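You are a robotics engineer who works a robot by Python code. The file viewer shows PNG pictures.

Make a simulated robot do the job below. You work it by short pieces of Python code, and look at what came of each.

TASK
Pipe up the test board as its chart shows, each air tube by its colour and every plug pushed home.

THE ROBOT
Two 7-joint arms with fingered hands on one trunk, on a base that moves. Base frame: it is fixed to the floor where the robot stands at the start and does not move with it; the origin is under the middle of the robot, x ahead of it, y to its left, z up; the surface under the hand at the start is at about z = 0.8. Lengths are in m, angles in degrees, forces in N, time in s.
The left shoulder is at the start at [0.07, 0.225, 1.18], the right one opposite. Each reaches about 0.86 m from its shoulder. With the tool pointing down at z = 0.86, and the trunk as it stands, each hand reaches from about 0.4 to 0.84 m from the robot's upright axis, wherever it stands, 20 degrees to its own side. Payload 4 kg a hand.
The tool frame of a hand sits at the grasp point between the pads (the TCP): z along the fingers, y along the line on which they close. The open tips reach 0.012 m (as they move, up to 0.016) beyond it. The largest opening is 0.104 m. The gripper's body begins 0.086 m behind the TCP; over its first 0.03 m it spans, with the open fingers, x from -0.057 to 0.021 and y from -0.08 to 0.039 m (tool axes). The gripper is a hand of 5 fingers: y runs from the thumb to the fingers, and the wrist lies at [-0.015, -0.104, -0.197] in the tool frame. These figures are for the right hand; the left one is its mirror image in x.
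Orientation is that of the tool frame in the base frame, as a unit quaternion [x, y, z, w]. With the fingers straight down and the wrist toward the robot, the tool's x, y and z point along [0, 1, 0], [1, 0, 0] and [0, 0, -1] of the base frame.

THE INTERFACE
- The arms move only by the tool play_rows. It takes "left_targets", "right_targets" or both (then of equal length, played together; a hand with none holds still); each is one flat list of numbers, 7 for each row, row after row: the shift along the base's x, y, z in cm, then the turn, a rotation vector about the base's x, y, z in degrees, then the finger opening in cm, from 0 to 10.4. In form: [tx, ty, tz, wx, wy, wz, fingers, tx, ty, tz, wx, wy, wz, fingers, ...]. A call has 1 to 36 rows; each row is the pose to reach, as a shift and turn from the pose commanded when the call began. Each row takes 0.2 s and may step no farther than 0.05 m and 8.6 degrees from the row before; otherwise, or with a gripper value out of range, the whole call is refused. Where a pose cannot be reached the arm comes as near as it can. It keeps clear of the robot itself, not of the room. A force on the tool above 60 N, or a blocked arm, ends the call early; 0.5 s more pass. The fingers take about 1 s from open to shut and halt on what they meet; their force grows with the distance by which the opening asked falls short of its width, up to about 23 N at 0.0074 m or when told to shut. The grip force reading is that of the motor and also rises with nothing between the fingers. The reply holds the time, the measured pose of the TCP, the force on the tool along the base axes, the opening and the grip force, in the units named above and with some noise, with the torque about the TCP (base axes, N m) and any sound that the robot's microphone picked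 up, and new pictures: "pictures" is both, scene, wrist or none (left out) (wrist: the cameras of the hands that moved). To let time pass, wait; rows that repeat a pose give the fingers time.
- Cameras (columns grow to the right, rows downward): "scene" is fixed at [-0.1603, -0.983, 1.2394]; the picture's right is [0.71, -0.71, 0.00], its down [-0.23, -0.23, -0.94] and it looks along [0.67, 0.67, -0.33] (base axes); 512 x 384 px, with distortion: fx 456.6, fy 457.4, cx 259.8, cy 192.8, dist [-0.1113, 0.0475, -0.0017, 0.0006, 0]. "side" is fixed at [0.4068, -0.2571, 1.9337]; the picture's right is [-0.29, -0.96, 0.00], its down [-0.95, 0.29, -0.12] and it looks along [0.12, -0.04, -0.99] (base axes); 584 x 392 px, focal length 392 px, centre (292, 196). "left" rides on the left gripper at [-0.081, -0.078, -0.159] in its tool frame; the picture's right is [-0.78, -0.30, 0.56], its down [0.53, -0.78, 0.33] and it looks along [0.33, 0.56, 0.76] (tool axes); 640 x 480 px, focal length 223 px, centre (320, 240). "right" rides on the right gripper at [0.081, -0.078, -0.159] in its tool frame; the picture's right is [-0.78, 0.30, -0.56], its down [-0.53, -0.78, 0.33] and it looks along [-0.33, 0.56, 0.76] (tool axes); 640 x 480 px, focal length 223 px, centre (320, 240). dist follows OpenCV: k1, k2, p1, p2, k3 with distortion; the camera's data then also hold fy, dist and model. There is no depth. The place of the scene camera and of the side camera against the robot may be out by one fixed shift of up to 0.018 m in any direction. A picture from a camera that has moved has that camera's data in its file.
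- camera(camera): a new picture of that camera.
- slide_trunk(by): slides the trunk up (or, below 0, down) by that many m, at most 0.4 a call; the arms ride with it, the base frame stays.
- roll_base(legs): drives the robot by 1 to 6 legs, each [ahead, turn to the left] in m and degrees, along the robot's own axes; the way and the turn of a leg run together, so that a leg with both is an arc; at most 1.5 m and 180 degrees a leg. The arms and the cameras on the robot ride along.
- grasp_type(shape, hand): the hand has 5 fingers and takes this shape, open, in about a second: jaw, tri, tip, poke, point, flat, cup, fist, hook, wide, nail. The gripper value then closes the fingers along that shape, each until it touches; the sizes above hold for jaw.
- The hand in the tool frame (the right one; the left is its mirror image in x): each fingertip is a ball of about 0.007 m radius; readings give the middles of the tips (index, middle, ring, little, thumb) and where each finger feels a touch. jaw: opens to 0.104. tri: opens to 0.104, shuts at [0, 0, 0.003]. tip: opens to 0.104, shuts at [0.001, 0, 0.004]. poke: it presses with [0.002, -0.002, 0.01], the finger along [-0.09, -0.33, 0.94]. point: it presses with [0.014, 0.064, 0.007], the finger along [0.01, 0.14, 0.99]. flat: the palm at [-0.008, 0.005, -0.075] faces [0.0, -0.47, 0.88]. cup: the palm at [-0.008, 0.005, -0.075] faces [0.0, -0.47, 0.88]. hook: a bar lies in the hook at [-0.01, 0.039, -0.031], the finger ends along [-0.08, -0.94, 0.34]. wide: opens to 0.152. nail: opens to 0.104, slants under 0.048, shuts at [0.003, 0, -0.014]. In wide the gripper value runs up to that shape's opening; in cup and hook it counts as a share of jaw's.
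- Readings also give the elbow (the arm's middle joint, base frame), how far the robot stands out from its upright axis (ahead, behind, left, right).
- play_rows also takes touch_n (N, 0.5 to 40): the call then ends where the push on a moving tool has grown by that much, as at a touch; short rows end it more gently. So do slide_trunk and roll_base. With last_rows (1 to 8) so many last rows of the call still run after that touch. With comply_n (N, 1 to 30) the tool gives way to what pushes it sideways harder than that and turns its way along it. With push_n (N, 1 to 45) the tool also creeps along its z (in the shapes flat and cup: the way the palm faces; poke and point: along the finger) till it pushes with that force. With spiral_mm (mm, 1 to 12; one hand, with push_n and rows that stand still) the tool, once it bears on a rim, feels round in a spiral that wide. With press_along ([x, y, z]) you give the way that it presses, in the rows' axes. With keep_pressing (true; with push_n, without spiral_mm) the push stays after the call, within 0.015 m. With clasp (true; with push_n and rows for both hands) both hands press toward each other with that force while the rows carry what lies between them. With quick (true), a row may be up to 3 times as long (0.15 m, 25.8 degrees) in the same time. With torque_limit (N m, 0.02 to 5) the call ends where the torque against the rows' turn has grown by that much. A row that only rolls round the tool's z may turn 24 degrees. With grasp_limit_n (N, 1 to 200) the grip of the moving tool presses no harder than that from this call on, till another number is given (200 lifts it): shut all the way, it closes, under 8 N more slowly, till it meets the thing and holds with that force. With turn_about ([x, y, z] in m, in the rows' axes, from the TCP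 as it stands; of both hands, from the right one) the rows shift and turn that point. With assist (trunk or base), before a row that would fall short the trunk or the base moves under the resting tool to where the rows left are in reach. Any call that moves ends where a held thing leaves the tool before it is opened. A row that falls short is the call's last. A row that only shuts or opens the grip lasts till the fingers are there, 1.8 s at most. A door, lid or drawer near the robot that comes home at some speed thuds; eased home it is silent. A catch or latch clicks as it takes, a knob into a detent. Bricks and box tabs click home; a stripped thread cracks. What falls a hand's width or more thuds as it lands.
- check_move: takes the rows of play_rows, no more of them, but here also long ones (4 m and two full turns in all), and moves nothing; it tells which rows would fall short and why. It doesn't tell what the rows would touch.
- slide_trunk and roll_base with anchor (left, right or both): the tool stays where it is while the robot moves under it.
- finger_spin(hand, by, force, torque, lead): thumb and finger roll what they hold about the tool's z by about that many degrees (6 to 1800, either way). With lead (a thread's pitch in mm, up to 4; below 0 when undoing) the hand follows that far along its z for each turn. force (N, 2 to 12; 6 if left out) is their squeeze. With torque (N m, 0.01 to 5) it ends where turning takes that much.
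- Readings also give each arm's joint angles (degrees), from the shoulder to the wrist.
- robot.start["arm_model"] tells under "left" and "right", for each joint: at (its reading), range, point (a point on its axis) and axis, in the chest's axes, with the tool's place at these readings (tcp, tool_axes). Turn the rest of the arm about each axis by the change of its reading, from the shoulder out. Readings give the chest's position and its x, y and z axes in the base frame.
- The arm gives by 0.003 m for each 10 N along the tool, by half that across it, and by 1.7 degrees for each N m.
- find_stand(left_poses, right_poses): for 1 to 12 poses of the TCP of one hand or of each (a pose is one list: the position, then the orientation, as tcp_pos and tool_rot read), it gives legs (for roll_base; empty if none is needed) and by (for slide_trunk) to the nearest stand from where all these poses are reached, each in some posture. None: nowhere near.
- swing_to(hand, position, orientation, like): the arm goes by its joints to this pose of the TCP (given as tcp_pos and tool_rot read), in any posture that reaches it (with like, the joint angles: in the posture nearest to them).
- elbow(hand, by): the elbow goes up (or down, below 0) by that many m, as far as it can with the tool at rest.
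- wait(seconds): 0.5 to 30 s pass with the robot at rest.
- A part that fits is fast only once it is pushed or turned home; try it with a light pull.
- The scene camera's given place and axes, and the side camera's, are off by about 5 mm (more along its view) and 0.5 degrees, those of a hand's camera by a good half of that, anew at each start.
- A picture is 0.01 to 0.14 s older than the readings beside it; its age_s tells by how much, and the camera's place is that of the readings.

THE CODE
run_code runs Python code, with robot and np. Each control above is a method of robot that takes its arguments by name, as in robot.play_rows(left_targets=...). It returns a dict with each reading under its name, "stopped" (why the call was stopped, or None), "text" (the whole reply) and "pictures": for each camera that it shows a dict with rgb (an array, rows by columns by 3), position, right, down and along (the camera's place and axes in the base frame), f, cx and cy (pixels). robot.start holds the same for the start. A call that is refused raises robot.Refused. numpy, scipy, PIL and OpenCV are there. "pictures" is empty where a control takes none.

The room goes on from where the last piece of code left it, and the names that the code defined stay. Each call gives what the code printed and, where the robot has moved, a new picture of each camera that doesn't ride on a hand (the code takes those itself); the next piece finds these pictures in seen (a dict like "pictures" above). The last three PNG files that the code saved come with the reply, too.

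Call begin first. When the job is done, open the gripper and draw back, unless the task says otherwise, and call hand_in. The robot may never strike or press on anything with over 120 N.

Request:
begin()

```text
The code runs in /workdir/runs/start0.
t: 0.0
left_tcp_pos: [0.6018, -0.0035, 1.0941]
left_tool_rot: [0.707, 0.707, 0.0, 0.0]
left_wrist_force: [0.6, -0.1, 0.2]
left_ft_torque: [-0.01, 0.01, 0.03]
left_width: 0.1037
left_gripper_force: 0.1
left_shape: jaw
left_fingertips: [[-0.0055, 0.0575, 0.0036], [0.0114, 0.0595, 0.0037], [0.0277, 0.0599, 0.0002], [0.0416, 0.0567, -0.0193], [-0.0001, -0.0581, 0.0018]]
left_joint angles: [66.4, -4.9, -33.9, 87.5, 13.4, -114.3, 37.9]
left_elbow: [0.3773, 0.1852, 1.0638]
right_tcp_pos: [0.3714, -0.453, 1.1265]
right_tool_rot: [0.706, 0.708, 0.001, 0.0]
right_wrist_force: [-0.3, -0.1, -0.2]
right_ft_torque: [0.01, -0.03, 0.0]
right_width: 0.1036
right_gripper_force: 0.0
right_shape: jaw
right_fingertips: [[0.0061, 0.0575, 0.0032], [-0.0105, 0.0596, 0.0041], [-0.0285, 0.0587, -0.0003], [-0.0426, 0.0571, -0.0188], [0.0006, -0.0589, 0.0021]]
right_joint angles: [44.1, 124.8, -34.7, 122.4, 111.1, -52.4, 12.0]
right_elbow: [-0.0411, -0.5032, 1.3177]
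trunk travel left (down, up): [-0.675, 0.265]
robot x, y, heading: [-0.0048, -0.0009, 0.1]
stands out: [0.677, 0.27, 0.308, 0.573]
chest position: [-0.0007, -0.0001, 1.1803]
chest axes: [[1.0, 0.0, -0.0002], [0.0, 1.0, 0.0002], [0.0002, -0.0002, 1.0]]
at 0 s; pictures: scene, side
```

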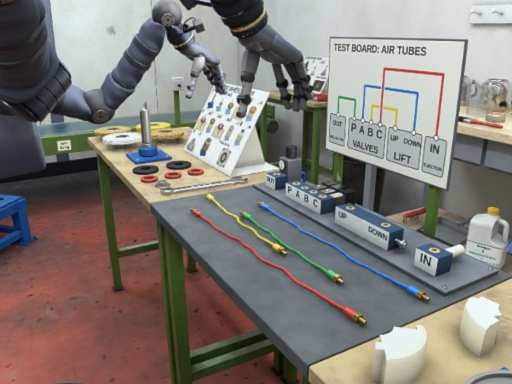

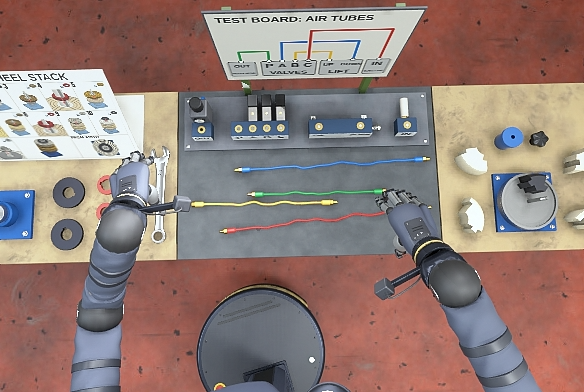

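```python
import cv2, os
from PIL import Image
print(robot.start.keys())
print(robot.start['arm_model'])
def save(name, rgb, scale=1, crop=None):
    im = np.array(rgb)
    if crop: im = im[crop[1]:crop[3], crop[0]:crop[2]]
    if scale!=1: im = cv2.resize(im, None, fx=scale, fy=scale, interpolation=cv2.INTER_CUBIC)
    Image.fromarray(im).save(name)
P=robot.start['pictures']
for k,v in P.items(): print(k,{a:b for a,b in v.items() if a!='rgb'})
save('a.png',P['scene']['rgb'],4,(250,20,512,320))
save('b.png',P['side']['rgb'],4,(160,0,460,270))
r=robot.camera(camera='right'); print(r.keys()); 
print({a:b for a,b in r['pictures']['right'].items() if a!='rgb'})
l=robot.camera(camera='left')
save('c.png',np.hstack([l['pictures']['left']['rgb'],r['pictures']['right']['rgb']]))
```

```text
dict_keys(['stopped', 'text', 't', 'left_tcp_pos', 'left_tool_rot', 'left_wrist_force', 'left_ft_torque', 'left_width', 'left_gripper_force', 'left_shape', 'left_fingertips', 'left_joint angles', 'left_elbow', 'right_tcp_pos', 'right_tool_rot', 'right_wrist_force', 'right_ft_torque', 'right_width', 'right_gripper_force', 'right_shape', 'right_fingertips', 'right_joint angles', 'right_elbow', 'trunk travel left (down, up)', 'robot x, y, heading', 'stands out', 'chest position', 'chest axes', 'pictures', 'arm_model'])
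{'left': {'at': [66.42, -4.95, -33.94, 87.48, 13.44, -114.27, 37.86], 'range': [[-66.0, 170.0], [-23.0, 147.0], [-147.0, 147.0], [2.0, 144.0], [-164.0, 164.0], [-115.0, 115.0], [-172.0, 172.0]], 'point': [[0.0698, 0.1552, 0.0], [0.0698, 0.2252, 0.0], [0.1602, 0.2167, -0.0394], [0.3769, 0.1856, -0.1158], [0.4274, 0.1289, -0.0489], [0.4964, 0.011, 0.1116], [0.5295, 0.011, 0.0677]], 'axis': [[0.0, -1.0, 0.0002], [0.3998, 0.0002, 0.9166], [-0.9132, 0.0863, 0.3983], [-0.2888, -0.8267, -0.4829], [-0.3274, 0.5593, -0.7616], [-0.4901, -0.7896, -0.3692], [-0.6019, 0.0001, 0.7986]], 'slides': [False, False, False, False, False, False, False], 'tcp': [0.6009, -0.004, -0.0856], 'tool_axes': [[-0.0001, 1.0, -0.0002], [1.0, 0.0001, 0.0001], [0.0001, -0.0002, -1.0]]}, 'right': {'at': [44.06, 124.78, -34.68, 122.39, 111.08, -52.44, 12.0], 'range': [[-66.0, 170.0], [-23.0, 147.0], [-147.0, 147.0], [2.0, 144.0], [-164.0, 164.0], [-115.0, 115.0], [-172.0, 172.0]], 'point': [[0.0698, -0.1548, 0.0001], [0.0698, -0.2248, 0.0001], [0.0305, -0.3061, 0.0407], [-0.0428, -0.5023, 0.1402], [0.0581, -0.5032, 0.1476], [0.266, -0.4682, 0.1434], [0.2991, -0.4681, 0.0995]], 'axis': [[0.0, -1.0, 0.0002], [-0.7185, -0.0001, -0.6955], [-0.3968, -0.8212, 0.41], [-0.061, 0.4693, 0.8809], [0.9859, 0.1659, -0.0201], [0.1671, -0.9781, 0.1243], [0.6017, 0.0013, -0.7987]], 'slides': [False, False, False, False, False, False, False], 'tcp': [0.3704, -0.4529, -0.0538], 'tool_axes': [[-0.001, 1.0, 0.0008], [1.0, 0.001, -0.0001], [-0.0001, 0.0008, -1.0]]}}
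scene {'position': array([-0.1603, -0.983 ,  1.2394]), 'right': array([ 0.7077, -0.7065,  0.    ]), 'down': array([-0.2317, -0.2321, -0.9447]), 'along': array([ 0.6675,  0.6685, -0.328 ]), 'f': 456.6, 'cx': 259.8, 'cy': 192.8, 'fy': 457.4, 'dist': array([-0.1113,  0.0475, -0.0017,  0.0006,  0.    ]), 'model': 'radial', 'age_s': 0.027}
right {'position': array([ 0.292 , -0.3725,  1.2842]), 'right': array([ 0.2976, -0.7766,  0.5553]), 'down': array([-0.777 , -0.535 , -0.3317]), 'along': array([ 0.5546, -0.3328, -0.7626]), 'f': 223.1, 'cx': 320.0, 'cy': 240.0, 'age_s': 0.022}
left {'position': array([ 0.5227, -0.0857,  1.254 ]), 'right': array([-0.2958, -0.7753, -0.5581]), 'down': array([-0.7766,  0.5354, -0.3323]), 'along': array([ 0.5563,  0.3351, -0.7604]), 'f': 223.1, 'cx': 320.0, 'cy': 240.0, 'age_s': 0.038}
side {'position': array([ 0.4068, -0.2571,  1.9337]), 'right': array([-0.2909, -0.9567,  0.    ]), 'down': array([-0.9497,  0.2888, -0.1207]), 'along': array([ 0.1155, -0.0351, -0.9927]), 'f': 391.9, 'cx': 292.0, 'cy': 196.0, 'age_s': 0.034}
dict_keys(['stopped', 'text', 'taken', 'pictures'])
{'position': array([ 0.292 , -0.3725,  1.2842]), 'right': array([ 0.2976, -0.7766,  0.5553]), 'down': array([-0.777 , -0.535 , -0.3317]), 'along': array([ 0.5546, -0.3328, -0.7626]), 'f': 223.1, 'cx': 320.0, 'cy': 240.0, 'age_s': 0.022}
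at 0 s; pictures: a.png, b.png, c.png
```

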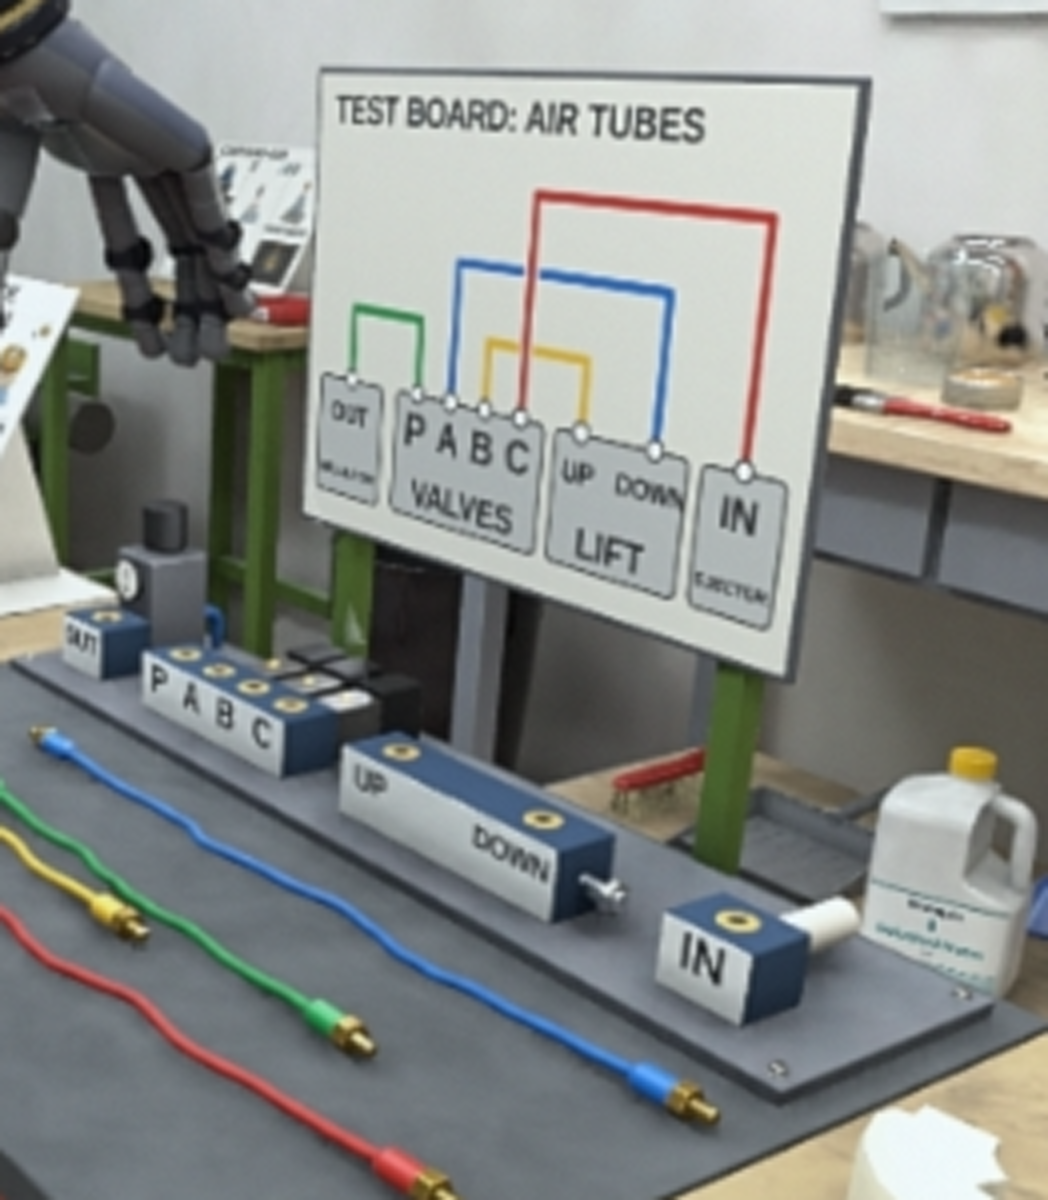

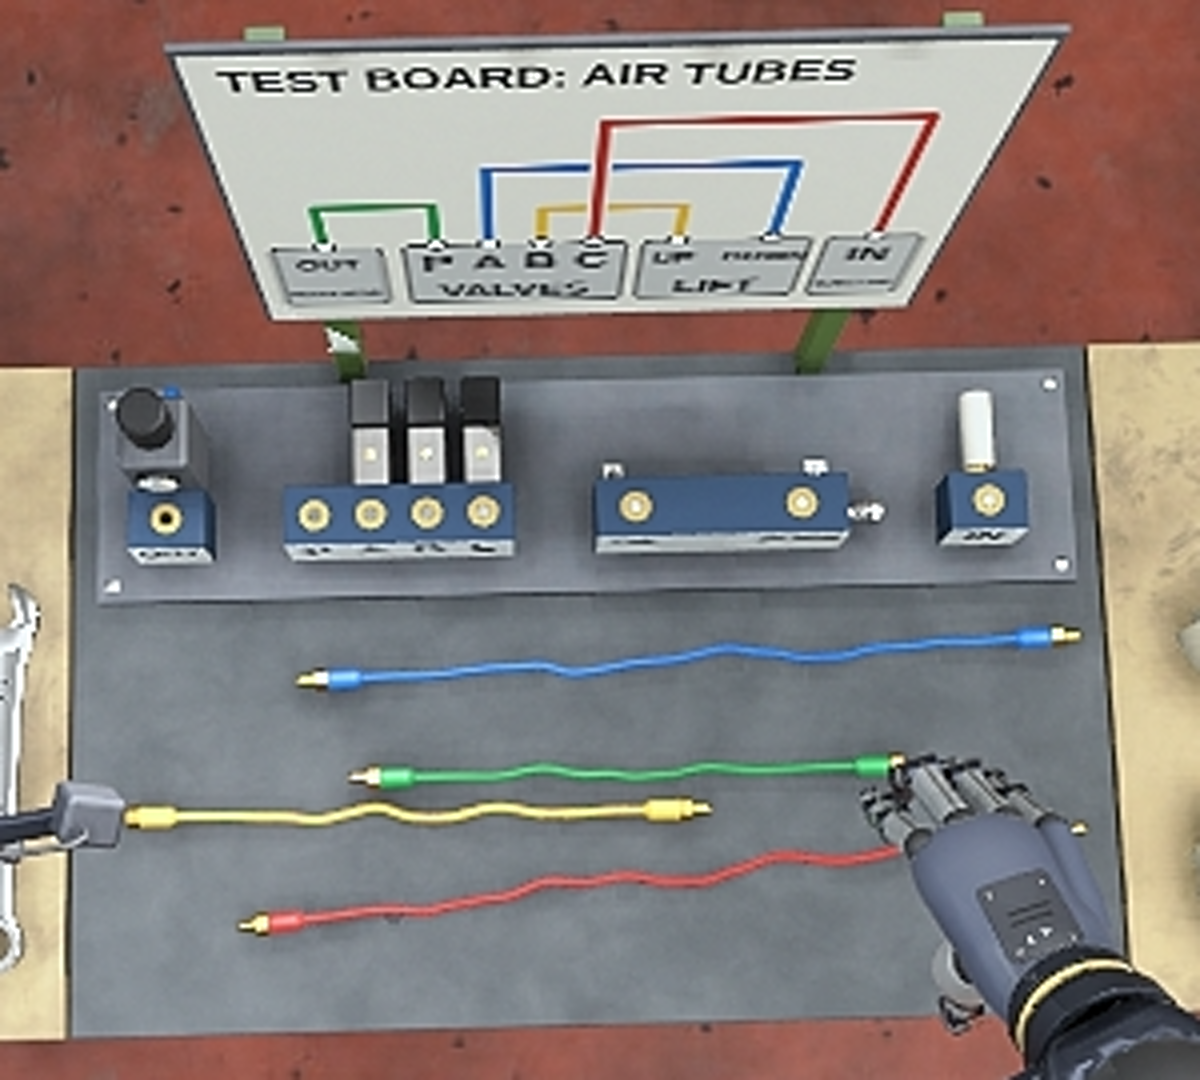

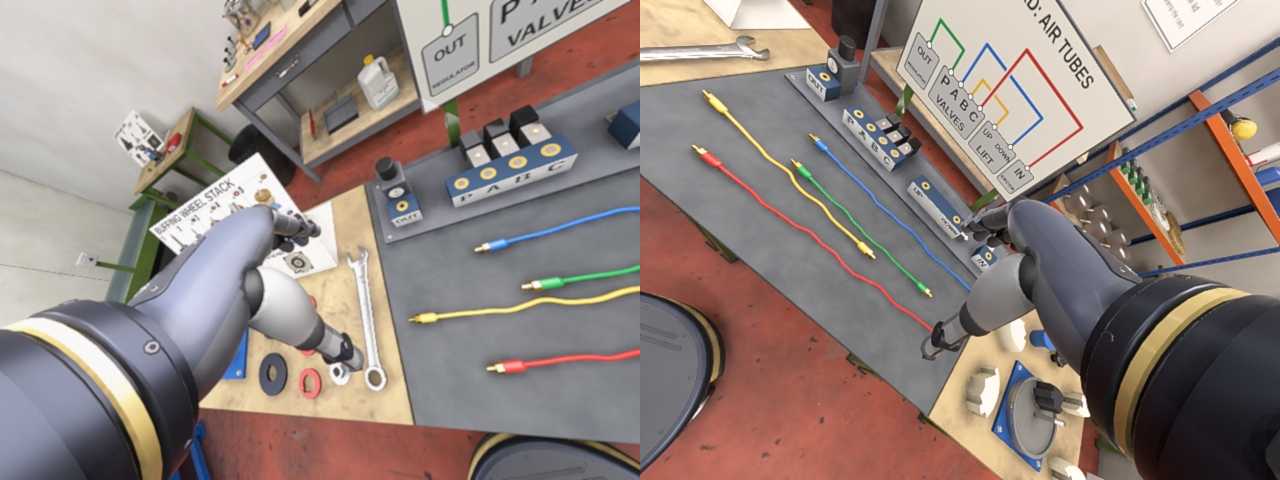

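```python
from scipy.spatial.transform import Rotation as Rot
np.set_printoptions(precision=4,suppress=True,linewidth=160)
def ray(c,u,v):
    x=(u-c['cx'])/c['f']; y=(v-c['cy'])/c.get('fy',c['f'])
    if 'dist' in c:
        K=np.array([[c['f'],0,c['cx']],[0,c['fy'],c['cy']],[0,0,1]])
        x,y=cv2.undistortPoints(np.array([[[u,v]]],float),K,np.array(c['dist'],float))[0,0]
    d=x*np.array(c['right'])+y*np.array(c['down'])+np.array(c['along'])
    return np.array(c['position']),d/np.linalg.norm(d)
def onz(c,u,v,z):
    o,d=ray(c,u,v); return o+d*(z-o[2])/d[2]
def proj(c,p):
    q=np.array(p)-c['position']; z=q@c['along']; x=q@c['right']/z; y=q@c['down']/z
    if 'dist' in c:
        k1,k2,p1,p2,k3=c['dist']; r2=x*x+y*y; s=1+k1*r2+k2*r2*r2+k3*r2**3
        x,y=x*s+2*p1*x*y+p2*(r2+2*x*x), y*s+p1*(r2+2*y*y)+2*p2*x*y
    return np.array([c['cx']+c['f']*x,c['cy']+c.get('fy',c['f'])*y])
def tri(obs):
    A=np.zeros((3,3));b=np.zeros(3)
    for c,u,v in obs:
        o,d=ray(c,u,v); M=np.eye(3)-np.outer(d,d); A+=M; b+=M@o
    p=np.linalg.solve(A,b)
    return p,[np.round(proj(c,p)-[u,v],1) for c,u,v in obs]
S0=P['scene'];D0=P['side'];L0=l['pictures']['left'];R0=r['pictures']['right']
sc=lambda u,v:(S0,250+(u+.5)/4-.5,20+(v+.5)/4-.5)
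sd=lambda u,v:(D0,160+(u+.5)/4-.5,(v+.5)/4-.5)
obs={'OUT':[sc(107,617),sd(166,518),(L0,404,205),(R0,185,77)],
'P':[sc(185,654),sd(314,515),(L0,462,183)],
'A':[sc(219,670),sd(370,514),(L0,490,172)],
'B':[sc(253,687),sd(427,513),(L0,519,161)],
'C':[sc(290,705),sd(483,511),(L0,550,150)],
'UP':[sc(401,750),sd(635,506),(R0,286,185)],
'DOWN':[sc(542,819),sd(801,502)],
'IN':[sc(736,919),sd(988,499)],
'blueL':[sc(30,732),sd(298,682),(L0,475,249),(R0,169,134)],
'blueR':[sc(718,1118),sd(1080,635)],
'greenL':[sd(349,777),(L0,522,287),(R0,152,159)],
'redL':[sd(240,927),(L0,487,369),(R0,53,146)],
'yelR':[sc(148,935),sd(711,808),(R0,234,259)],
}
for k,o in obs.items(): print(k,*tri(o))
for n,(u,v) in dict(fl=(70,1037),fr=(1130,1018),bl=(75,368),br=(1086,346)).items(): print(n,onz(*sd(u,v),0.8))
print(robot.start['text'])
```

```text
OUT [ 0.7836 -0.1029  0.8456] [array([-0.9,  1.6]), array([0.8, 3.1]), array([-2.6, -2.7]), array([ 2.8, -1.2])]
P [ 0.7561 -0.2044  0.8486] [array([-0.4,  1. ]), array([0.5, 2.5]), array([-2.4, -4.7])]
A [ 0.7449 -0.2439  0.8494] [array([-0.5,  0.9]), array([0.9, 2.4]), array([-3.2, -4.4])]
B [ 0.734  -0.2822  0.8493] [array([-0.4,  0.9]), array([0.6, 2.4]), array([-3.1, -4.7])]
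C [ 0.724  -0.3199  0.8481] [array([-0.6,  1.2]), array([0.3, 2.5]), array([-2.7, -5.8])]
UP [ 0.6986 -0.4225  0.851 ] [array([-0.5,  1.7]), array([-0.6,  1.6]), array([ 2.5, -1.7])]
DOWN [ 0.6692 -0.5372  0.8545] [array([ 0.6, -0.1]), array([-0.3,  0.4])]
IN [ 0.6336 -0.666   0.8511] [array([ 0.7, -0.2]), array([-0.3,  0.4])]
blueL [ 0.6515 -0.156   0.8061] [array([-0.9,  1. ]), array([0.4, 2.9]), array([-2.1, -2.6]), array([ 2.9, -1.3])]
blueR [ 0.5263 -0.7138  0.8088] [array([ 0.4, -0.1]), array([-0.2,  0.2])]
greenL [ 0.5723 -0.1717  0.8037] [array([0.4, 3.5]), array([-3.7, -4.5]), array([ 1.6, -0.3])]
redL [ 0.4914 -0.0664  0.8049] [array([0.1, 3.3]), array([-1.7, -4.9]), array([ 2. , -1.2])]
yelR [ 0.4795 -0.4152  0.8063] [array([-2.1,  1.5]), array([-0.4,  1.8]), array([ 4.4, -2.5])]
fl [0.461  0.0696 0.8   ]
fr [ 0.2533 -0.6595  0.8   ]
bl [ 0.9412 -0.0619  0.8   ]
br [ 0.7361 -0.7959  0.8   ]
t: 0.0
left_tcp_pos: [0.6018, -0.0035, 1.0941]
left_tool_rot: [0.707, 0.707, 0.0, 0.0]
left_wrist_force: [0.6, -0.1, 0.2]
left_ft_torque: [-0.01, 0.01, 0.03]
left_width: 0.1037
left_gripper_force: 0.1
left_shape: jaw
left_fingertips: [[-0.0055, 0.0575, 0.0036], [0.0114, 0.0595, 0.0037], [0.0277, 0.0599, 0.0002], [0.0416, 0.0567, -0.0193], [-0.0001, -0.0581, 0.0018]]
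left_joint angles: [66.4, -4.9, -33.9, 87.5, 13.4, -114.3, 37.9]
left_elbow: [0.3773, 0.1852, 1.0638]
right_tcp_pos: [0.3714, -0.453, 1.1265]
right_tool_rot: [0.706, 0.708, 0.001, 0.0]
right_wrist_force: [-0.3, -0.1, -0.2]
right_ft_torque: [0.01, -0.03, 0.0]
right_width: 0.1036
right_gripper_force: 0.0
right_shape: jaw
right_fingertips: [[0.0061, 0.0575, 0.0032], [-0.0105, 0.0596, 0.0041], [-0.0285, 0.0587, -0.0003], [-0.0426, 0.0571, -0.0188], [0.0006, -0.0589, 0.0021]]
right_joint angles: [44.1, 124.8, -34.7, 122.4, 111.1, -52.4, 12.0]
right_elbow: [-0.0411, -0.5032, 1.3177]
trunk travel left (down, up): [-0.675, 0.265]
robot x, y, heading: [-0.0048, -0.0009, 0.1]
stands out: [0.677, 0.27, 0.308, 0.573]
chest position: [-0.0007, -0.0001, 1.1803]
chest axes: [[1.0, 0.0, -0.0002], [0.0, 1.0, 0.0002], [0.0002, -0.0002, 1.0]]
at 0 s; pictures: none, as the robot has not moved
```

```python
ims=[]
for sh in ['tri','nail','tip']:
    r=robot.grasp_type(shape=sh,hand='right'); print(sh,r['right_width'],r['right_fingertips'])
    for w in [3.0,1.2]:
        r=robot.play_rows(right_targets=[0,0,0,0,0,0,w]*2,pictures='both'); print(' ',w,r['right_width'],r['right_fingertips'])
    a=cv2.resize(r['pictures']['scene']['rgb'][0:160,180:340],(480,480),interpolation=cv2.INTER_CUBIC)
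    ims.append(np.hstack([a,r['pictures']['right']['rgb']]))
save('a.png',np.vstack(ims))
print(r['text'])
```

```text
tri 0.1021 [[0.0089, 0.0582, 0.0026], [-0.0093, 0.0592, 0.005], [-0.0246, -0.0074, -0.0523], [-0.0371, -0.0078, -0.0559], [0.0006, -0.0589, 0.0021]]
  3.0 0.0281 [[0.0089, 0.0213, 0.0041], [-0.0094, 0.022, 0.0041], [-0.0249, -0.0071, -0.0557], [-0.0359, -0.0083, -0.0616], [-0.0001, -0.0239, 0.0037]]
  1.2 0.0118 [[0.007, 0.0129, 0.0037], [-0.0084, 0.0132, 0.0039], [-0.0249, -0.0071, -0.0557], [-0.0359, -0.0083, -0.0616], [0.0003, -0.014, 0.0032]]
nail 0.0915 [[0.0018, 0.0583, 0.0025], [-0.0094, -0.0041, -0.0428], [-0.0249, -0.0071, -0.0557], [-0.0366, -0.0076, -0.0621], [0.0003, -0.0578, 0.0019]]
  3.0 0.0309 [[0.0023, 0.0222, -0.0139], [-0.0092, -0.0038, -0.0473], [-0.0249, -0.0071, -0.0557], [-0.0363, -0.0086, -0.0625], [0.0018, -0.0231, -0.0154]]
  1.2 0.012 [[0.0041, 0.0127, -0.0133], [-0.0092, -0.0038, -0.0473], [-0.0252, -0.0065, -0.056], [-0.0363, -0.0086, -0.0625], [0.0034, -0.0137, -0.015]]
tip 0.0923 [[0.0005, 0.0567, 0.0033], [-0.0092, -0.0038, -0.0473], [-0.0252, -0.0065, -0.056], [-0.0363, -0.0086, -0.0625], [0.0006, -0.0568, 0.0019]]
  3.0 0.0284 [[0.0002, 0.022, 0.0043], [-0.0092, -0.0038, -0.0473], [-0.0252, -0.0065, -0.056], [-0.0363, -0.0086, -0.0625], [0.0002, -0.0217, 0.0035]]
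  1.2 0.0104 [[0.0005, 0.0119, 0.0045], [-0.0077, -0.0041, -0.0466], [-0.0252, -0.0065, -0.056], [-0.0382, -0.0075, -0.0624], [0.0003, -0.0128, 0.0034]]
t: 12.7
left_tcp_pos: [0.6018, -0.0035, 1.0941]
left_tool_rot: [0.707, 0.707, 0.0, 0.0]
left_wrist_force: [0.2, 0.3, -0.2]
left_mean force: [0.1, 0.01, 0.16]
left_ft_torque: [-0.02, -0.02, 0.04]
left_width: 0.1037
left_gripper_force: 0.1
left_shape: jaw
left_fingertips: [[-0.0055, 0.0575, 0.0036], [0.0114, 0.0595, 0.0037], [0.0277, 0.0599, 0.0002], [0.0416, 0.0567, -0.0193], [-0.0001, -0.0581, 0.0018]]
left_joint angles: [66.4, -4.9, -33.9, 87.5, 13.4, -114.3, 37.9]
left_elbow: [0.3773, 0.1852, 1.0638]
right_tcp_pos: [0.3714, -0.453, 1.1265]
right_tool_rot: [0.706, 0.708, 0.001, 0.0]
right_wrist_force: [0.5, -0.7, -0.4]
right_mean force: [0.05, 0.14, 0.1]
right_ft_torque: [0.04, 0.02, 0.03]
right_width: 0.0104
right_gripper_force: 0.0
right_shape: tip
right_fingertips: [[0.0005, 0.0119, 0.0045], [-0.0077, -0.0041, -0.0466], [-0.0252, -0.0065, -0.056], [-0.0382, -0.0075, -0.0624], [0.0003, -0.0128, 0.0034]]
right_joint angles: [44.1, 124.8, -34.7, 122.4, 111.1, -52.4, 12.0]
right_elbow: [-0.0411, -0.5032, 1.3177]
right joints allow a turn about the tool's z of: [170.0, -90.0]
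trunk travel left (down, up): [-0.675, 0.265]
robot x, y, heading: [-0.0048, -0.0009, 0.1]
stands out: [0.677, 0.27, 0.308, 0.574]
chest position: [-0.0008, -0.0002, 1.1803]
chest axes: [[1.0, 0.0, -0.0001], [0.0, 1.0, 0.0002], [0.0001, -0.0002, 1.0]]
at 13 s; pictures: scene, side, a.png
```

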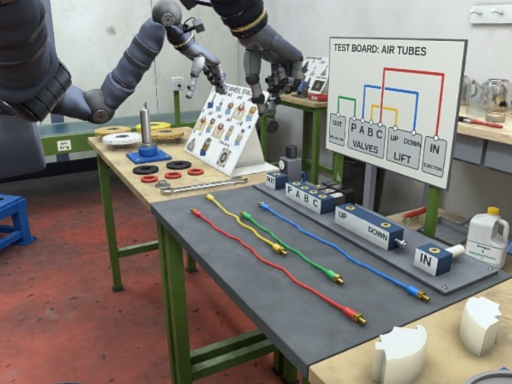

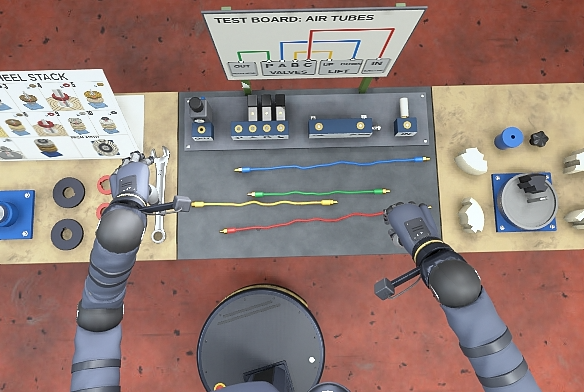

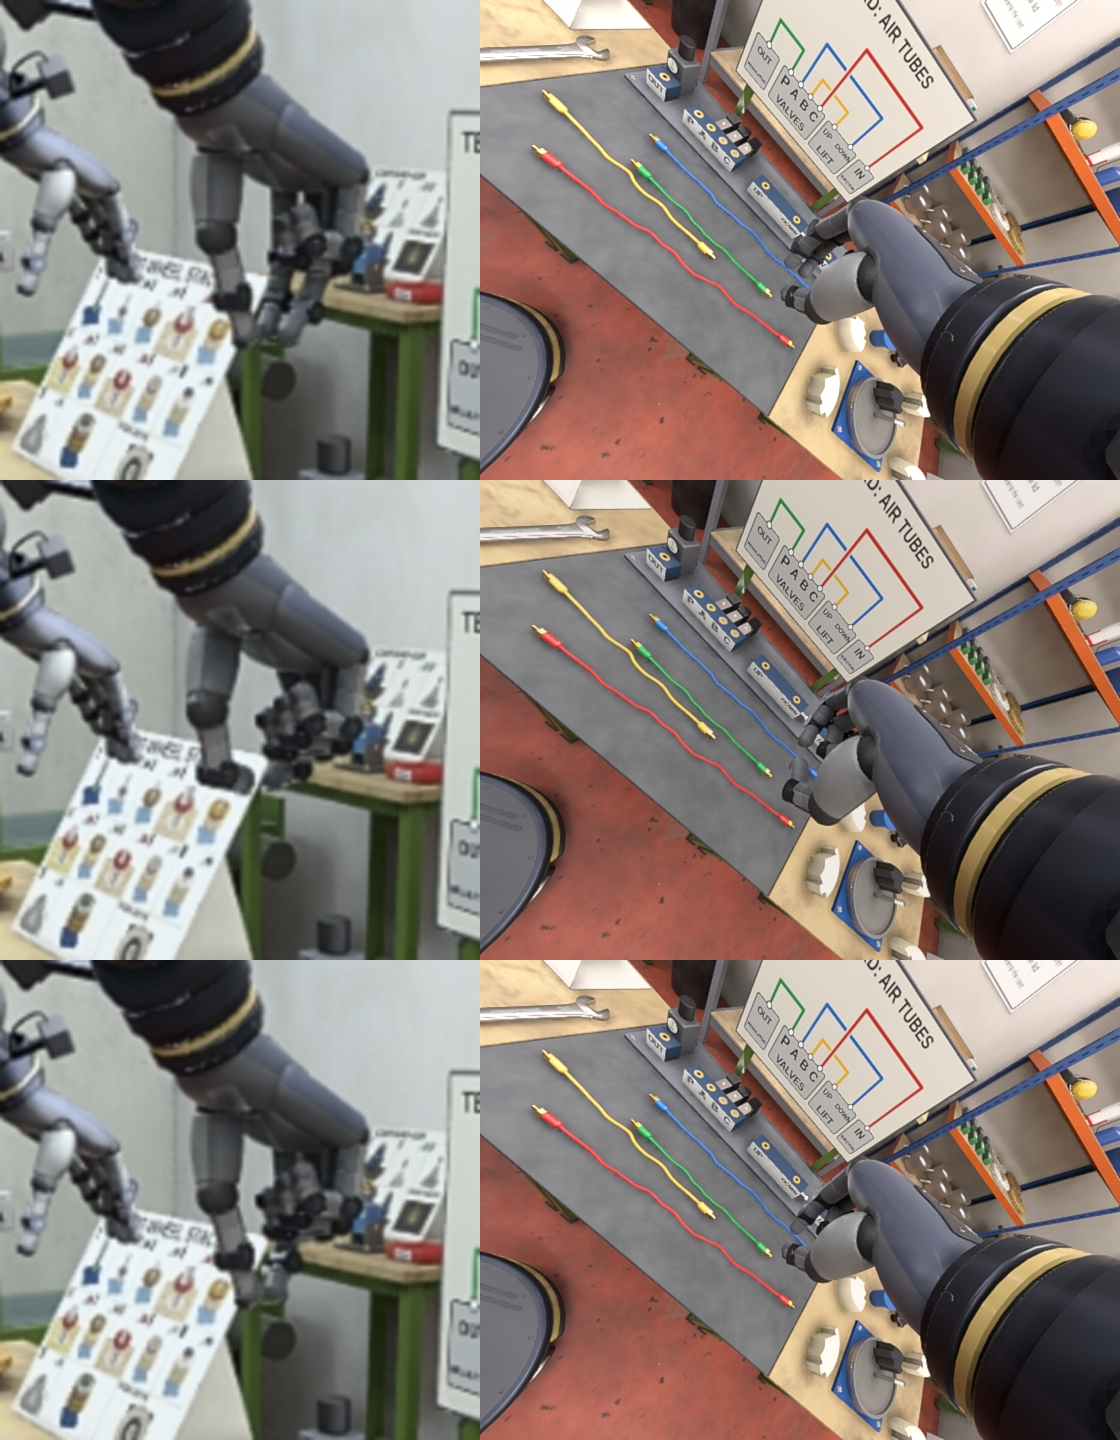

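```python
from scipy.optimize import least_squares
AM=robot.start['arm_model']
def fk(h,q):
    m=AM[h]; R=np.eye(3); t=np.zeros(3); pts=[]
    for i in range(7):
        p=np.array(m['point'][i]); a=np.array(m['axis'][i]); a=a/np.linalg.norm(a)
        pts.append(R@p+t)
        Ri=Rot.from_rotvec(a*np.radians(q[i]-m['at'][i])).as_matrix()
        t=R@(p-Ri@p)+t; R=R@Ri
    return R@np.array(m['tcp'])+t, R@np.array(m['tool_axes']).T, np.array(pts)
def ik(h,p,R,q0=None,n=12,seed=0):
    m=AM[h]; lo,hi=np.array(m['range']).T; rs=np.random.RandomState(seed); out=[]
    for k in range(n):
        q=np.array(q0) if (q0 is not None and k==0) else lo+(hi-lo)*(0.15+0.7*rs.rand(7))
        def f(q):
            pp,RR,_=fk(h,q)
            return np.r_[(pp-p)*100,Rot.from_matrix(RR@R.T).as_rotvec()*20,0.02*((q-(lo+hi)/2)/((hi-lo)/2))**3]
        s=least_squares(f,np.clip(q,lo+1,hi-1),bounds=(lo,hi),max_nfev=60)
        if np.linalg.norm(s.fun[:6])<0.1: out.append((np.min(np.minimum(s.x-lo,hi-s.x)),s.x,fk(h,s.x)[2][3]))
    out.sort(key=lambda a:-a[0]); return out
def Rz(a): return Rot.from_euler('z',a,degrees=True).as_matrix()
def Ry(a): return Rot.from_euler('y',a,degrees=True).as_matrix()
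def Rx(a): return Rot.from_euler('x',a,degrees=True).as_matrix()
RD=np.array([[0,1,0],[1,0,0],[0,0,-1.]]).T
def Rh(h,roll,yaw):
    # roll 0: fingers down; roll 90: little finger down, z pointing inward. yaw>0 turns z toward forward
    s=1 if h=='right' else -1
    return Rz(-s*yaw)@Rx(s*roll)@RD
print(Rh('right',90,0),Rh('left',90,60))
TH=-15.0
for k,o in obs.items(): print(k,Rz(-TH)@tri(o)[0])
for u0,v0,z0 in [(0.08,-0.17,1.18)]:
  for h,p,roll,yaw in [('right',(0.69,-0.53,0.812),-10,0),('right',(0.55,-0.53,0.812),-10,0),('right',(0.57,-0.25,0.812),-10,0),('left',(0.57,0.12,0.812),-10,0),('left',(0.49,0.04,0.812),-10,0),('left',(0.6,-0.04,0.812),-10,0),
     ('right',(0.784,-0.48,0.87),80,60),('right',(0.784,-0.48,0.87),80,90),('right',(0.784,0,0.87),80,60),('right',(0.784,0,0.87),80,80),('left',(0.784,0.1,0.87),80,60),('left',(0.784,-0.12,0.87),80,60),('left',(0.784,-0.12,0.87),80,80)]:
    o=ik(h,np.array(p)-[u0,v0,z0],Rh(h,roll,yaw),n=6)
    print(h,p,roll,yaw,[(round(a),np.round(b),np.round(c+[u0,v0,z0],2)) for a,b,c in o[:1]])
```

```text
[[ 0.  1.  0.]
 [ 0.  0.  1.]
 [ 1.  0. -0.]] [[-0.     0.5    0.866]
 [ 0.     0.866 -0.5  ]
 [-1.     0.    -0.   ]]
OUT [0.7835 0.1034 0.8456]
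P [ 0.7832 -0.0017  0.8486]
A [ 0.7826 -0.0428  0.8494]
B [ 0.782  -0.0826  0.8493]
C [ 0.7822 -0.1216  0.8481]
UP [ 0.7841 -0.2273  0.851 ]
DOWN [ 0.7855 -0.3457  0.8545]
IN [ 0.7844 -0.4794  0.8511]
blueL [0.6697 0.0179 0.8061]
blueR [ 0.6931 -0.5533  0.8088]
greenL [ 0.5973 -0.0177  0.8037]
redL [0.4918 0.0631 0.8049]
yelR [ 0.5706 -0.2769  0.8063]
right (0.69, -0.53, 0.812) -10 0 [(47, array([ 30.,  41., -28.,  90.,  27., -68.,  19.]), array([ 0.29, -0.6 ,  0.97]))]
right (0.55, -0.53, 0.812) -10 0 [(25, array([ 46.,  75., -74., 119.,  28., -57.,  60.]), array([ 0.23, -0.71,  1.11]))]
right (0.57, -0.25, 0.812) -10 0 [(20, array([ 49.,  27., -75., 111.,  16., -95.,  69.]), array([ 0.38, -0.53,  0.98]))]
left (0.57, 0.12, 0.812) -10 0 [(25, array([ 12.,  44., -26., 119.,  17., -80.,  34.]), array([0.22, 0.28, 0.95]))]
left (0.49, 0.04, 0.812) -10 0 [(11, array([ 43.,  55., -77., 133.,  14., -87.,  74.]), array([0.29, 0.32, 1.03]))]
left (0.6, -0.04, 0.812) -10 0 [(23, array([ 19.,  11., -31., 109.,  -7., -92.,  27.]), array([0.27, 0.11, 0.88]))]
right (0.784, -0.48, 0.87) 80 60 [(30, array([ 15.,   7.,   7.,  81.,   9., -15.,  80.]), array([ 0.25, -0.44,  0.87]))]
right (0.784, -0.48, 0.87) 80 90 [(34, array([ 26.,  21., -34.,  77., 130.,  63., -10.]), array([ 0.3 , -0.5 ,  0.91]))]
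right (0.784, 0, 0.87) 80 60 []
right (0.784, 0, 0.87) 80 80 []
left (0.784, 0.1, 0.87) 80 60 [(29, array([ 15.,   6.,   2.,  83., -10., -16.,  99.]), array([0.25, 0.09, 0.87]))]
left (0.784, -0.12, 0.87) 80 60 [(31, array([ 35.,  12., -57.,  75., 133.,  55.,  -9.]), array([0.34, 0.11, 0.92]))]
left (0.784, -0.12, 0.87) 80 80 [(21, array([ 36.,  -2., -54.,  63., 125.,  74.,  -6.]), array([0.35, 0.03, 0.92]))]
at 13 s; pictures: none, as the robot has not moved
```

```python
ST={'r':r}
GR={'left':10.4,'right':1.2}
def upd(r): ST['r']=r; return r
def pose(h,r=None):
    r=r or ST['r']; return np.array(r[h+'_tcp_pos']),Rot.from_quat(r[h+'_tool_rot']).as_matrix()
def brief(r=None,hs=('left','right')):
    r=r or ST['r']
    print('t',r['t'],'stopped',r['stopped'])
    for h in hs:
        print(' ',h,'pT',Rz(-TH)@np.array(r[h+'_tcp_pos']),'F',r.get(h+'_mean force',r[h+'_wrist_force']),'w',r[h+'_width'],'g',r[h+'_gripper_force'],'q',np.round(r[h+'_joint angles']),'elb',np.round(Rz(-TH)@np.array(r[h+'_elbow']),2))
def rows_for(tg,grip,step,astep,nmin=1):
    D={}
    for h,(p,R) in tg.items():
        p0,R0=pose(h); 
        D[h]=((np.array(p)-p0) if p is not None else np.zeros(3),Rot.from_matrix(R@R0.T).as_rotvec(degrees=True) if R is not None else np.zeros(3))
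    n=max([nmin]+[int(np.ceil(max(np.linalg.norm(d)/step,np.linalg.norm(w)/astep))) for d,w in D.values()])
    return D,n
def move(left=None,right=None,step=0.025,astep=6,gl=None,gr=None,check=False,pictures='none',hold=0,**kw):
    tg={h:v for h,v in (('left',left),('right',right)) if v is not None}
    D,n=rows_for(tg,None,step,astep)
    assert n+hold<=36,n
    a={}
    for h,(d,w) in D.items():
        g={'left':gl,'right':gr}[h]
        if g is None: g=GR[h]
        elif not check: GR[h]=g
        a[h+'_targets']=[float(x) for i in list(range(1,n+1))+[n]*hold for x in np.r_[d*100*i/n,w*i/n,g]]
    if check: return robot.check_move(**a)['text']
    return upd(robot.play_rows(pictures=pictures,**a,**kw))
def quat(R): return [float(x) for x in Rot.from_matrix(R).as_quat()]
for h,s in (('right',-1),('left',1)):
    o=ik(h,np.array([0.52,s*0.2,1.09-1.18]),Rh(h,0,0),n=8); print(h,[(round(a),np.round(b),np.round(c,2)) for a,b,c in o[:3]])
print(move(left=([0.55,0.2,1.1],Rh('left',0,0)),right=([0.55,-0.2,1.1],Rh('right',0,0)),check=True))
```

```text
right [(26, array([  96.,   54.,  -77.,  118., -111.,   88., -117.]), array([ 0.28, -0.48,  0.03])), (19, array([ 83.,  51., -60., 118.,  64., -96.,  59.]), array([ 0.29, -0.47, -0.02])), (13, array([ -38.,  134.,   46.,  118.,  -96.,   56., -109.]), array([ 0.23, -0.45,  0.18]))]
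left [(26, array([  97.,   54.,  -78.,  118., -111.,   87., -117.]), array([0.28, 0.48, 0.03])), (19, array([ 83.,  51., -60., 118.,  64., -96.,  59.]), array([ 0.29,  0.47, -0.02])), (13, array([ -38.,  134.,   46.,  118.,  -96.,   56., -109.]), array([0.23, 0.45, 0.18]))]
every row is in reach
left fingertips at the last pose, as now bent (base frame): [[0.607, 0.193, 1.097], [0.608, 0.21, 1.096], [0.609, 0.227, 1.1], [0.606, 0.242, 1.119], [0.49, 0.199, 1.098]]
right fingertips at the last pose, as now bent (base frame): [[0.561, -0.199, 1.095], [0.545, -0.208, 1.146], [0.542, -0.225, 1.155], [0.541, -0.237, 1.161], [0.536, -0.2, 1.096]]
at 13 s; pictures: scene, side
```

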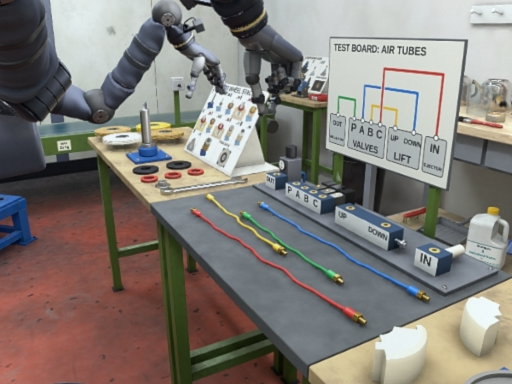

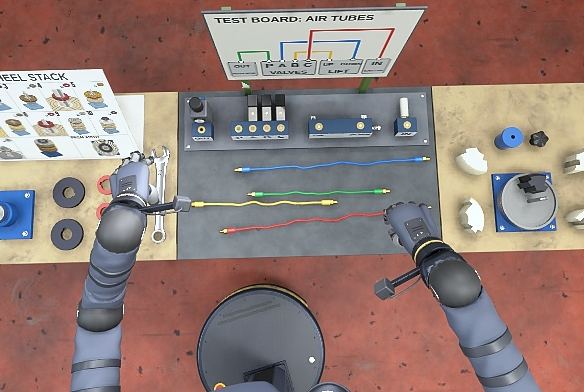

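```python
Rr=Ry(-30)@RD
print(move(left=([0.58,0.18,1.1],Rr),right=([0.58,-0.18,1.1],Rr),check=True))
r=move(left=([0.58,0.18,1.1],Rr),right=([0.58,-0.18,1.1],Rr)); brief()
for h in ('left','right'): r=upd(robot.grasp_type(shape='tri',hand=h))
GR={'left':3.0,'right':3.0}
r=move(left=(None,None),right=(None,None),pictures='wrist'); brief(); print(r['stands out'])
save('a.png',np.hstack([r['pictures']['left']['rgb'],r['pictures']['right']['rgb']]))
```

```text
every row is in reach
left fingertips at the last pose, as now bent (base frame): [[0.631, 0.173, 1.127], [0.632, 0.19, 1.126], [0.631, 0.207, 1.13], [0.619, 0.222, 1.145], [0.529, 0.179, 1.069]]
right fingertips at the last pose, as now bent (base frame): [[0.592, -0.179, 1.102], [0.552, -0.188, 1.138], [0.545, -0.205, 1.144], [0.541, -0.217, 1.149], [0.569, -0.18, 1.09]]
t 16.0 stopped None
  left pT [0.5129 0.3226 1.1007] F [0.5, 0.0, -1.3] w 0.1037 g 0.0 q [ 51.  37. -35. 127.  19. -91.  46.] elb [0.17 0.48 1.02]
  right pT [ 0.607  -0.0221  1.1006] F [-0.4, 0.4, -0.7] w 0.0115 g 0.1 q [-43. 138.  42. 126.  34. -58. 109.] elb [ 0.36 -0.35  1.36]
t 19.8 stopped None
  left pT [0.5132 0.3229 1.1003] F [-0.14, -0.08, 0.11] w 0.03 g 0.0 q [ 51.  37. -35. 127.  19. -91.  46.] elb [0.17 0.48 1.02]
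  right pT [ 0.6073 -0.0219  1.1001] F [0.01, 0.15, -0.08] w 0.0266 g 0.0 q [-43. 138.  42. 126.  34. -58. 109.] elb [ 0.36 -0.36  1.35]
[0.618, 0.27, 0.492, 0.514]
at 20 s; pictures: scene, side, a.png
```

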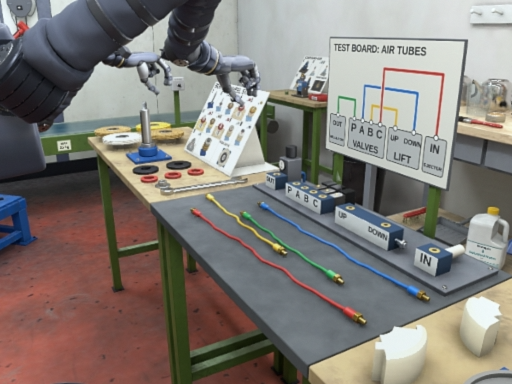

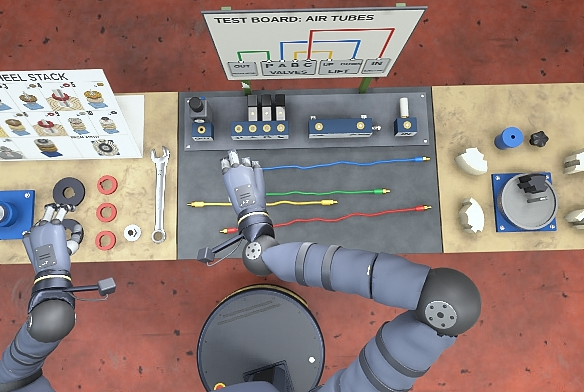

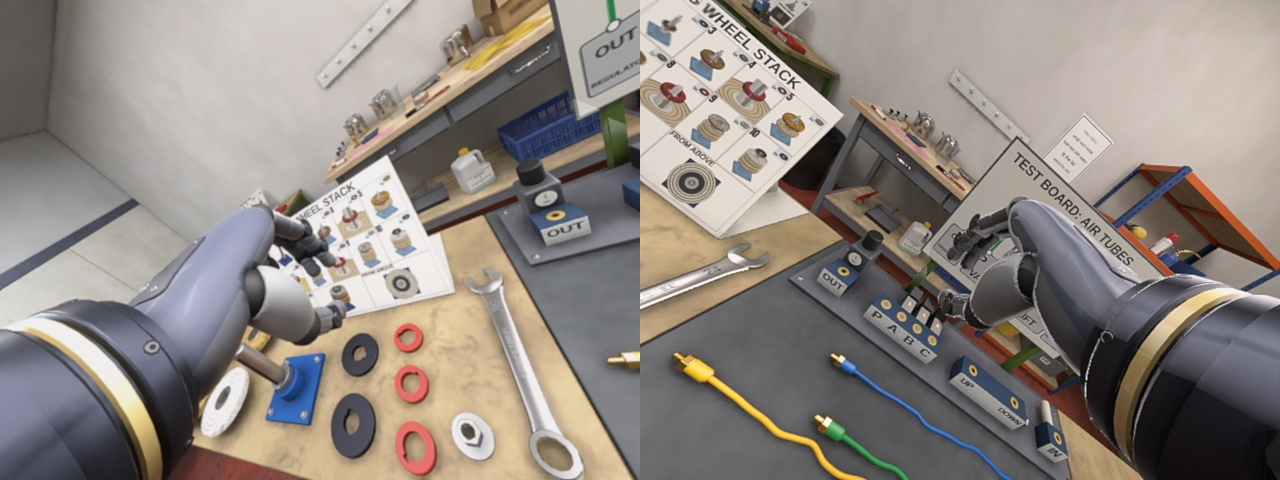

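```python
r=upd(robot.elbow(hand='right',by=-0.3)); brief(); print(r['text'])
```

```text
t 21.1 stopped None
  left pT [0.5122 0.3219 1.1012] F [-1.2, 0.6, 0.3] w 0.0289 g 0.0 q [ 51.  37. -35. 127.  19. -91.  47.] elb [0.17 0.48 1.03]
  right pT [ 0.6069 -0.0217  1.0997] F [0.0, 0.6, 0.3] w 0.028 g 0.1 q [-66. 128.  70. 126.  33. -69.  91.] elb [ 0.38 -0.39  1.26]
t: 21.1
left_tcp_pos: [0.5781, 0.1784, 1.1012]
left_tool_rot: [0.683, 0.683, 0.184, 0.185]
left_wrist_force: [-1.2, 0.6, 0.3]
left_ft_torque: [-0.02, -0.07, 0.0]
left_width: 0.0289
left_gripper_force: 0.0
left_shape: tri
left_fingertips: [[-0.0076, 0.0228, 0.0042], [0.0092, 0.0224, 0.0042], [0.0253, -0.0079, -0.0547], [0.0355, -0.0073, -0.0609], [-0.0001, -0.023, 0.0033]]
left_joint angles: [51.3, 37.1, -35.0, 126.6, 18.6, -90.6, 46.6]
left_elbow: [0.2904, 0.4158, 1.0265]
right_tcp_pos: [0.5806, -0.178, 1.0997]
right_tool_rot: [0.686, 0.681, 0.182, 0.182]
right_wrist_force: [0.0, 0.6, 0.3]
right_ft_torque: [0.03, 0.0, -0.02]
right_width: 0.028
right_gripper_force: 0.1
right_shape: tri
right_fingertips: [[0.009, 0.0215, 0.0039], [-0.0087, 0.0226, 0.0045], [-0.0252, -0.0065, -0.056], [-0.0359, -0.0079, -0.0617], [0.0006, -0.0227, 0.0027]]
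right_joint angles: [-65.5, 127.5, 69.6, 126.3, 33.1, -68.7, 91.0]
right_elbow: [0.2704, -0.4728, 1.2622]
right hand out of reach, approached as far as the arm can: row 1
trunk travel left (down, up): [-0.675, 0.265]
robot x, y, heading: [-0.0048, -0.0009, 0.1]
stands out: [0.618, 0.27, 0.493, 0.547]
chest position: [0.0002, 0.0004, 1.179]
chest axes: [[1.0, 0.0, 0.0], [0.0, 1.0, -0.0003], [0.0, 0.0003, 1.0]]
at 21 s; pictures: scene, side
```

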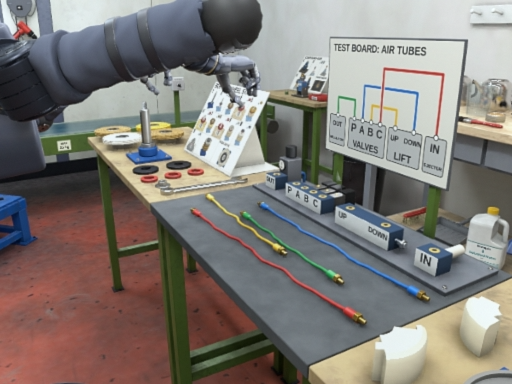

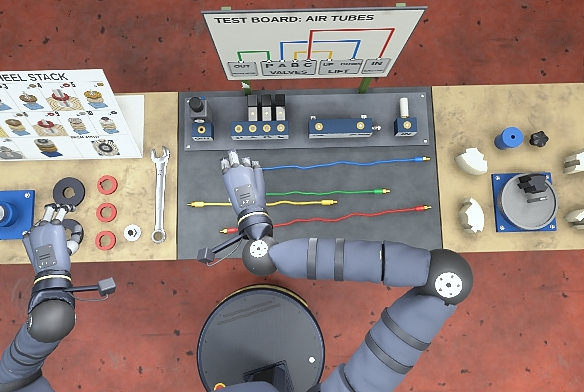

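```python
q0=np.array(r['right_joint angles']); q1=np.array([51,37,-35,127,19,-91,46.])
for s in np.linspace(0,1,9):
    p,R,pts=fk('right',q0+(q1-q0)*s); print(np.round(p+[0,0,1.18],2),np.round(pts[3]+[0,0,1.18],2),np.round(pts[5]+[0,0,1.18],2))
```

```text
[ 0.58 -0.18  1.1 ] [ 0.27 -0.48  1.26] [ 0.39 -0.19  1.22]
[ 0.58 -0.31  1.13] [ 0.2  -0.51  1.27] [ 0.39 -0.27  1.24]
[ 0.55 -0.42  1.15] [ 0.14 -0.54  1.25] [ 0.37 -0.33  1.24]
[ 0.52 -0.48  1.13] [ 0.1  -0.55  1.2 ] [ 0.35 -0.38  1.23]
[ 0.5  -0.5   1.09] [ 0.08 -0.55  1.14] [ 0.34 -0.4   1.21]
[ 0.51 -0.47  1.05] [ 0.1  -0.54  1.08] [ 0.35 -0.38  1.18]
[ 0.54 -0.4   1.03] [ 0.15 -0.51  1.03] [ 0.37 -0.34  1.17]
[ 0.57 -0.29  1.05] [ 0.22 -0.47  1.01] [ 0.39 -0.27  1.19]
[ 0.58 -0.18  1.1 ] [ 0.29 -0.41  1.02] [ 0.39 -0.19  1.22]
at 21 s; pictures: none, as the robot has not moved
```

```python
try:
    r=upd(robot.swing_to(hand='right',position=[0.58,-0.2,1.12],orientation=quat(Rr),like=[51,37,-35,127,19,-91,46.])); brief(); print(r['stands out'])
except robot.Refused as e: print(e)
```

```text
t 26.3 stopped None
  left pT [0.5125 0.3216 1.1011] F [-0.4, -0.3, -0.4] w 0.0289 g 0.0 q [ 52.  37. -35. 127.  19. -91.  47.] elb [0.17 0.48 1.03]
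  right pT [ 0.6123 -0.0427  1.1188] F [-0.1, 0.6, -0.6] w 0.028 g 0.1 q [ 79.  56. -65. 126.  33. -79.  67.] elb [ 0.39 -0.4   1.15]
[0.619, 0.27, 0.493, 0.559]
at 26 s; pictures: scene, side
```

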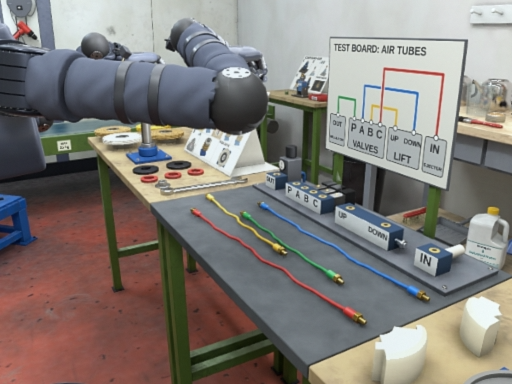

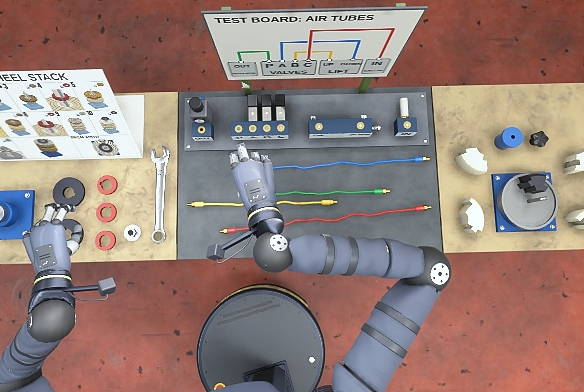

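```python
r=upd(robot.roll_base(legs=[[0,-45]])); print(r['stopped'],r['robot x, y, heading'])
def cam(c): return robot.camera(camera=c)['pictures'][c]
save('a.png',np.hstack([cam('left')['rgb'],cam('right')['rgb']]))
```

```text
None [0.001, -0.0012, -45.0]
at 29 s; pictures: scene, side, a.png
```

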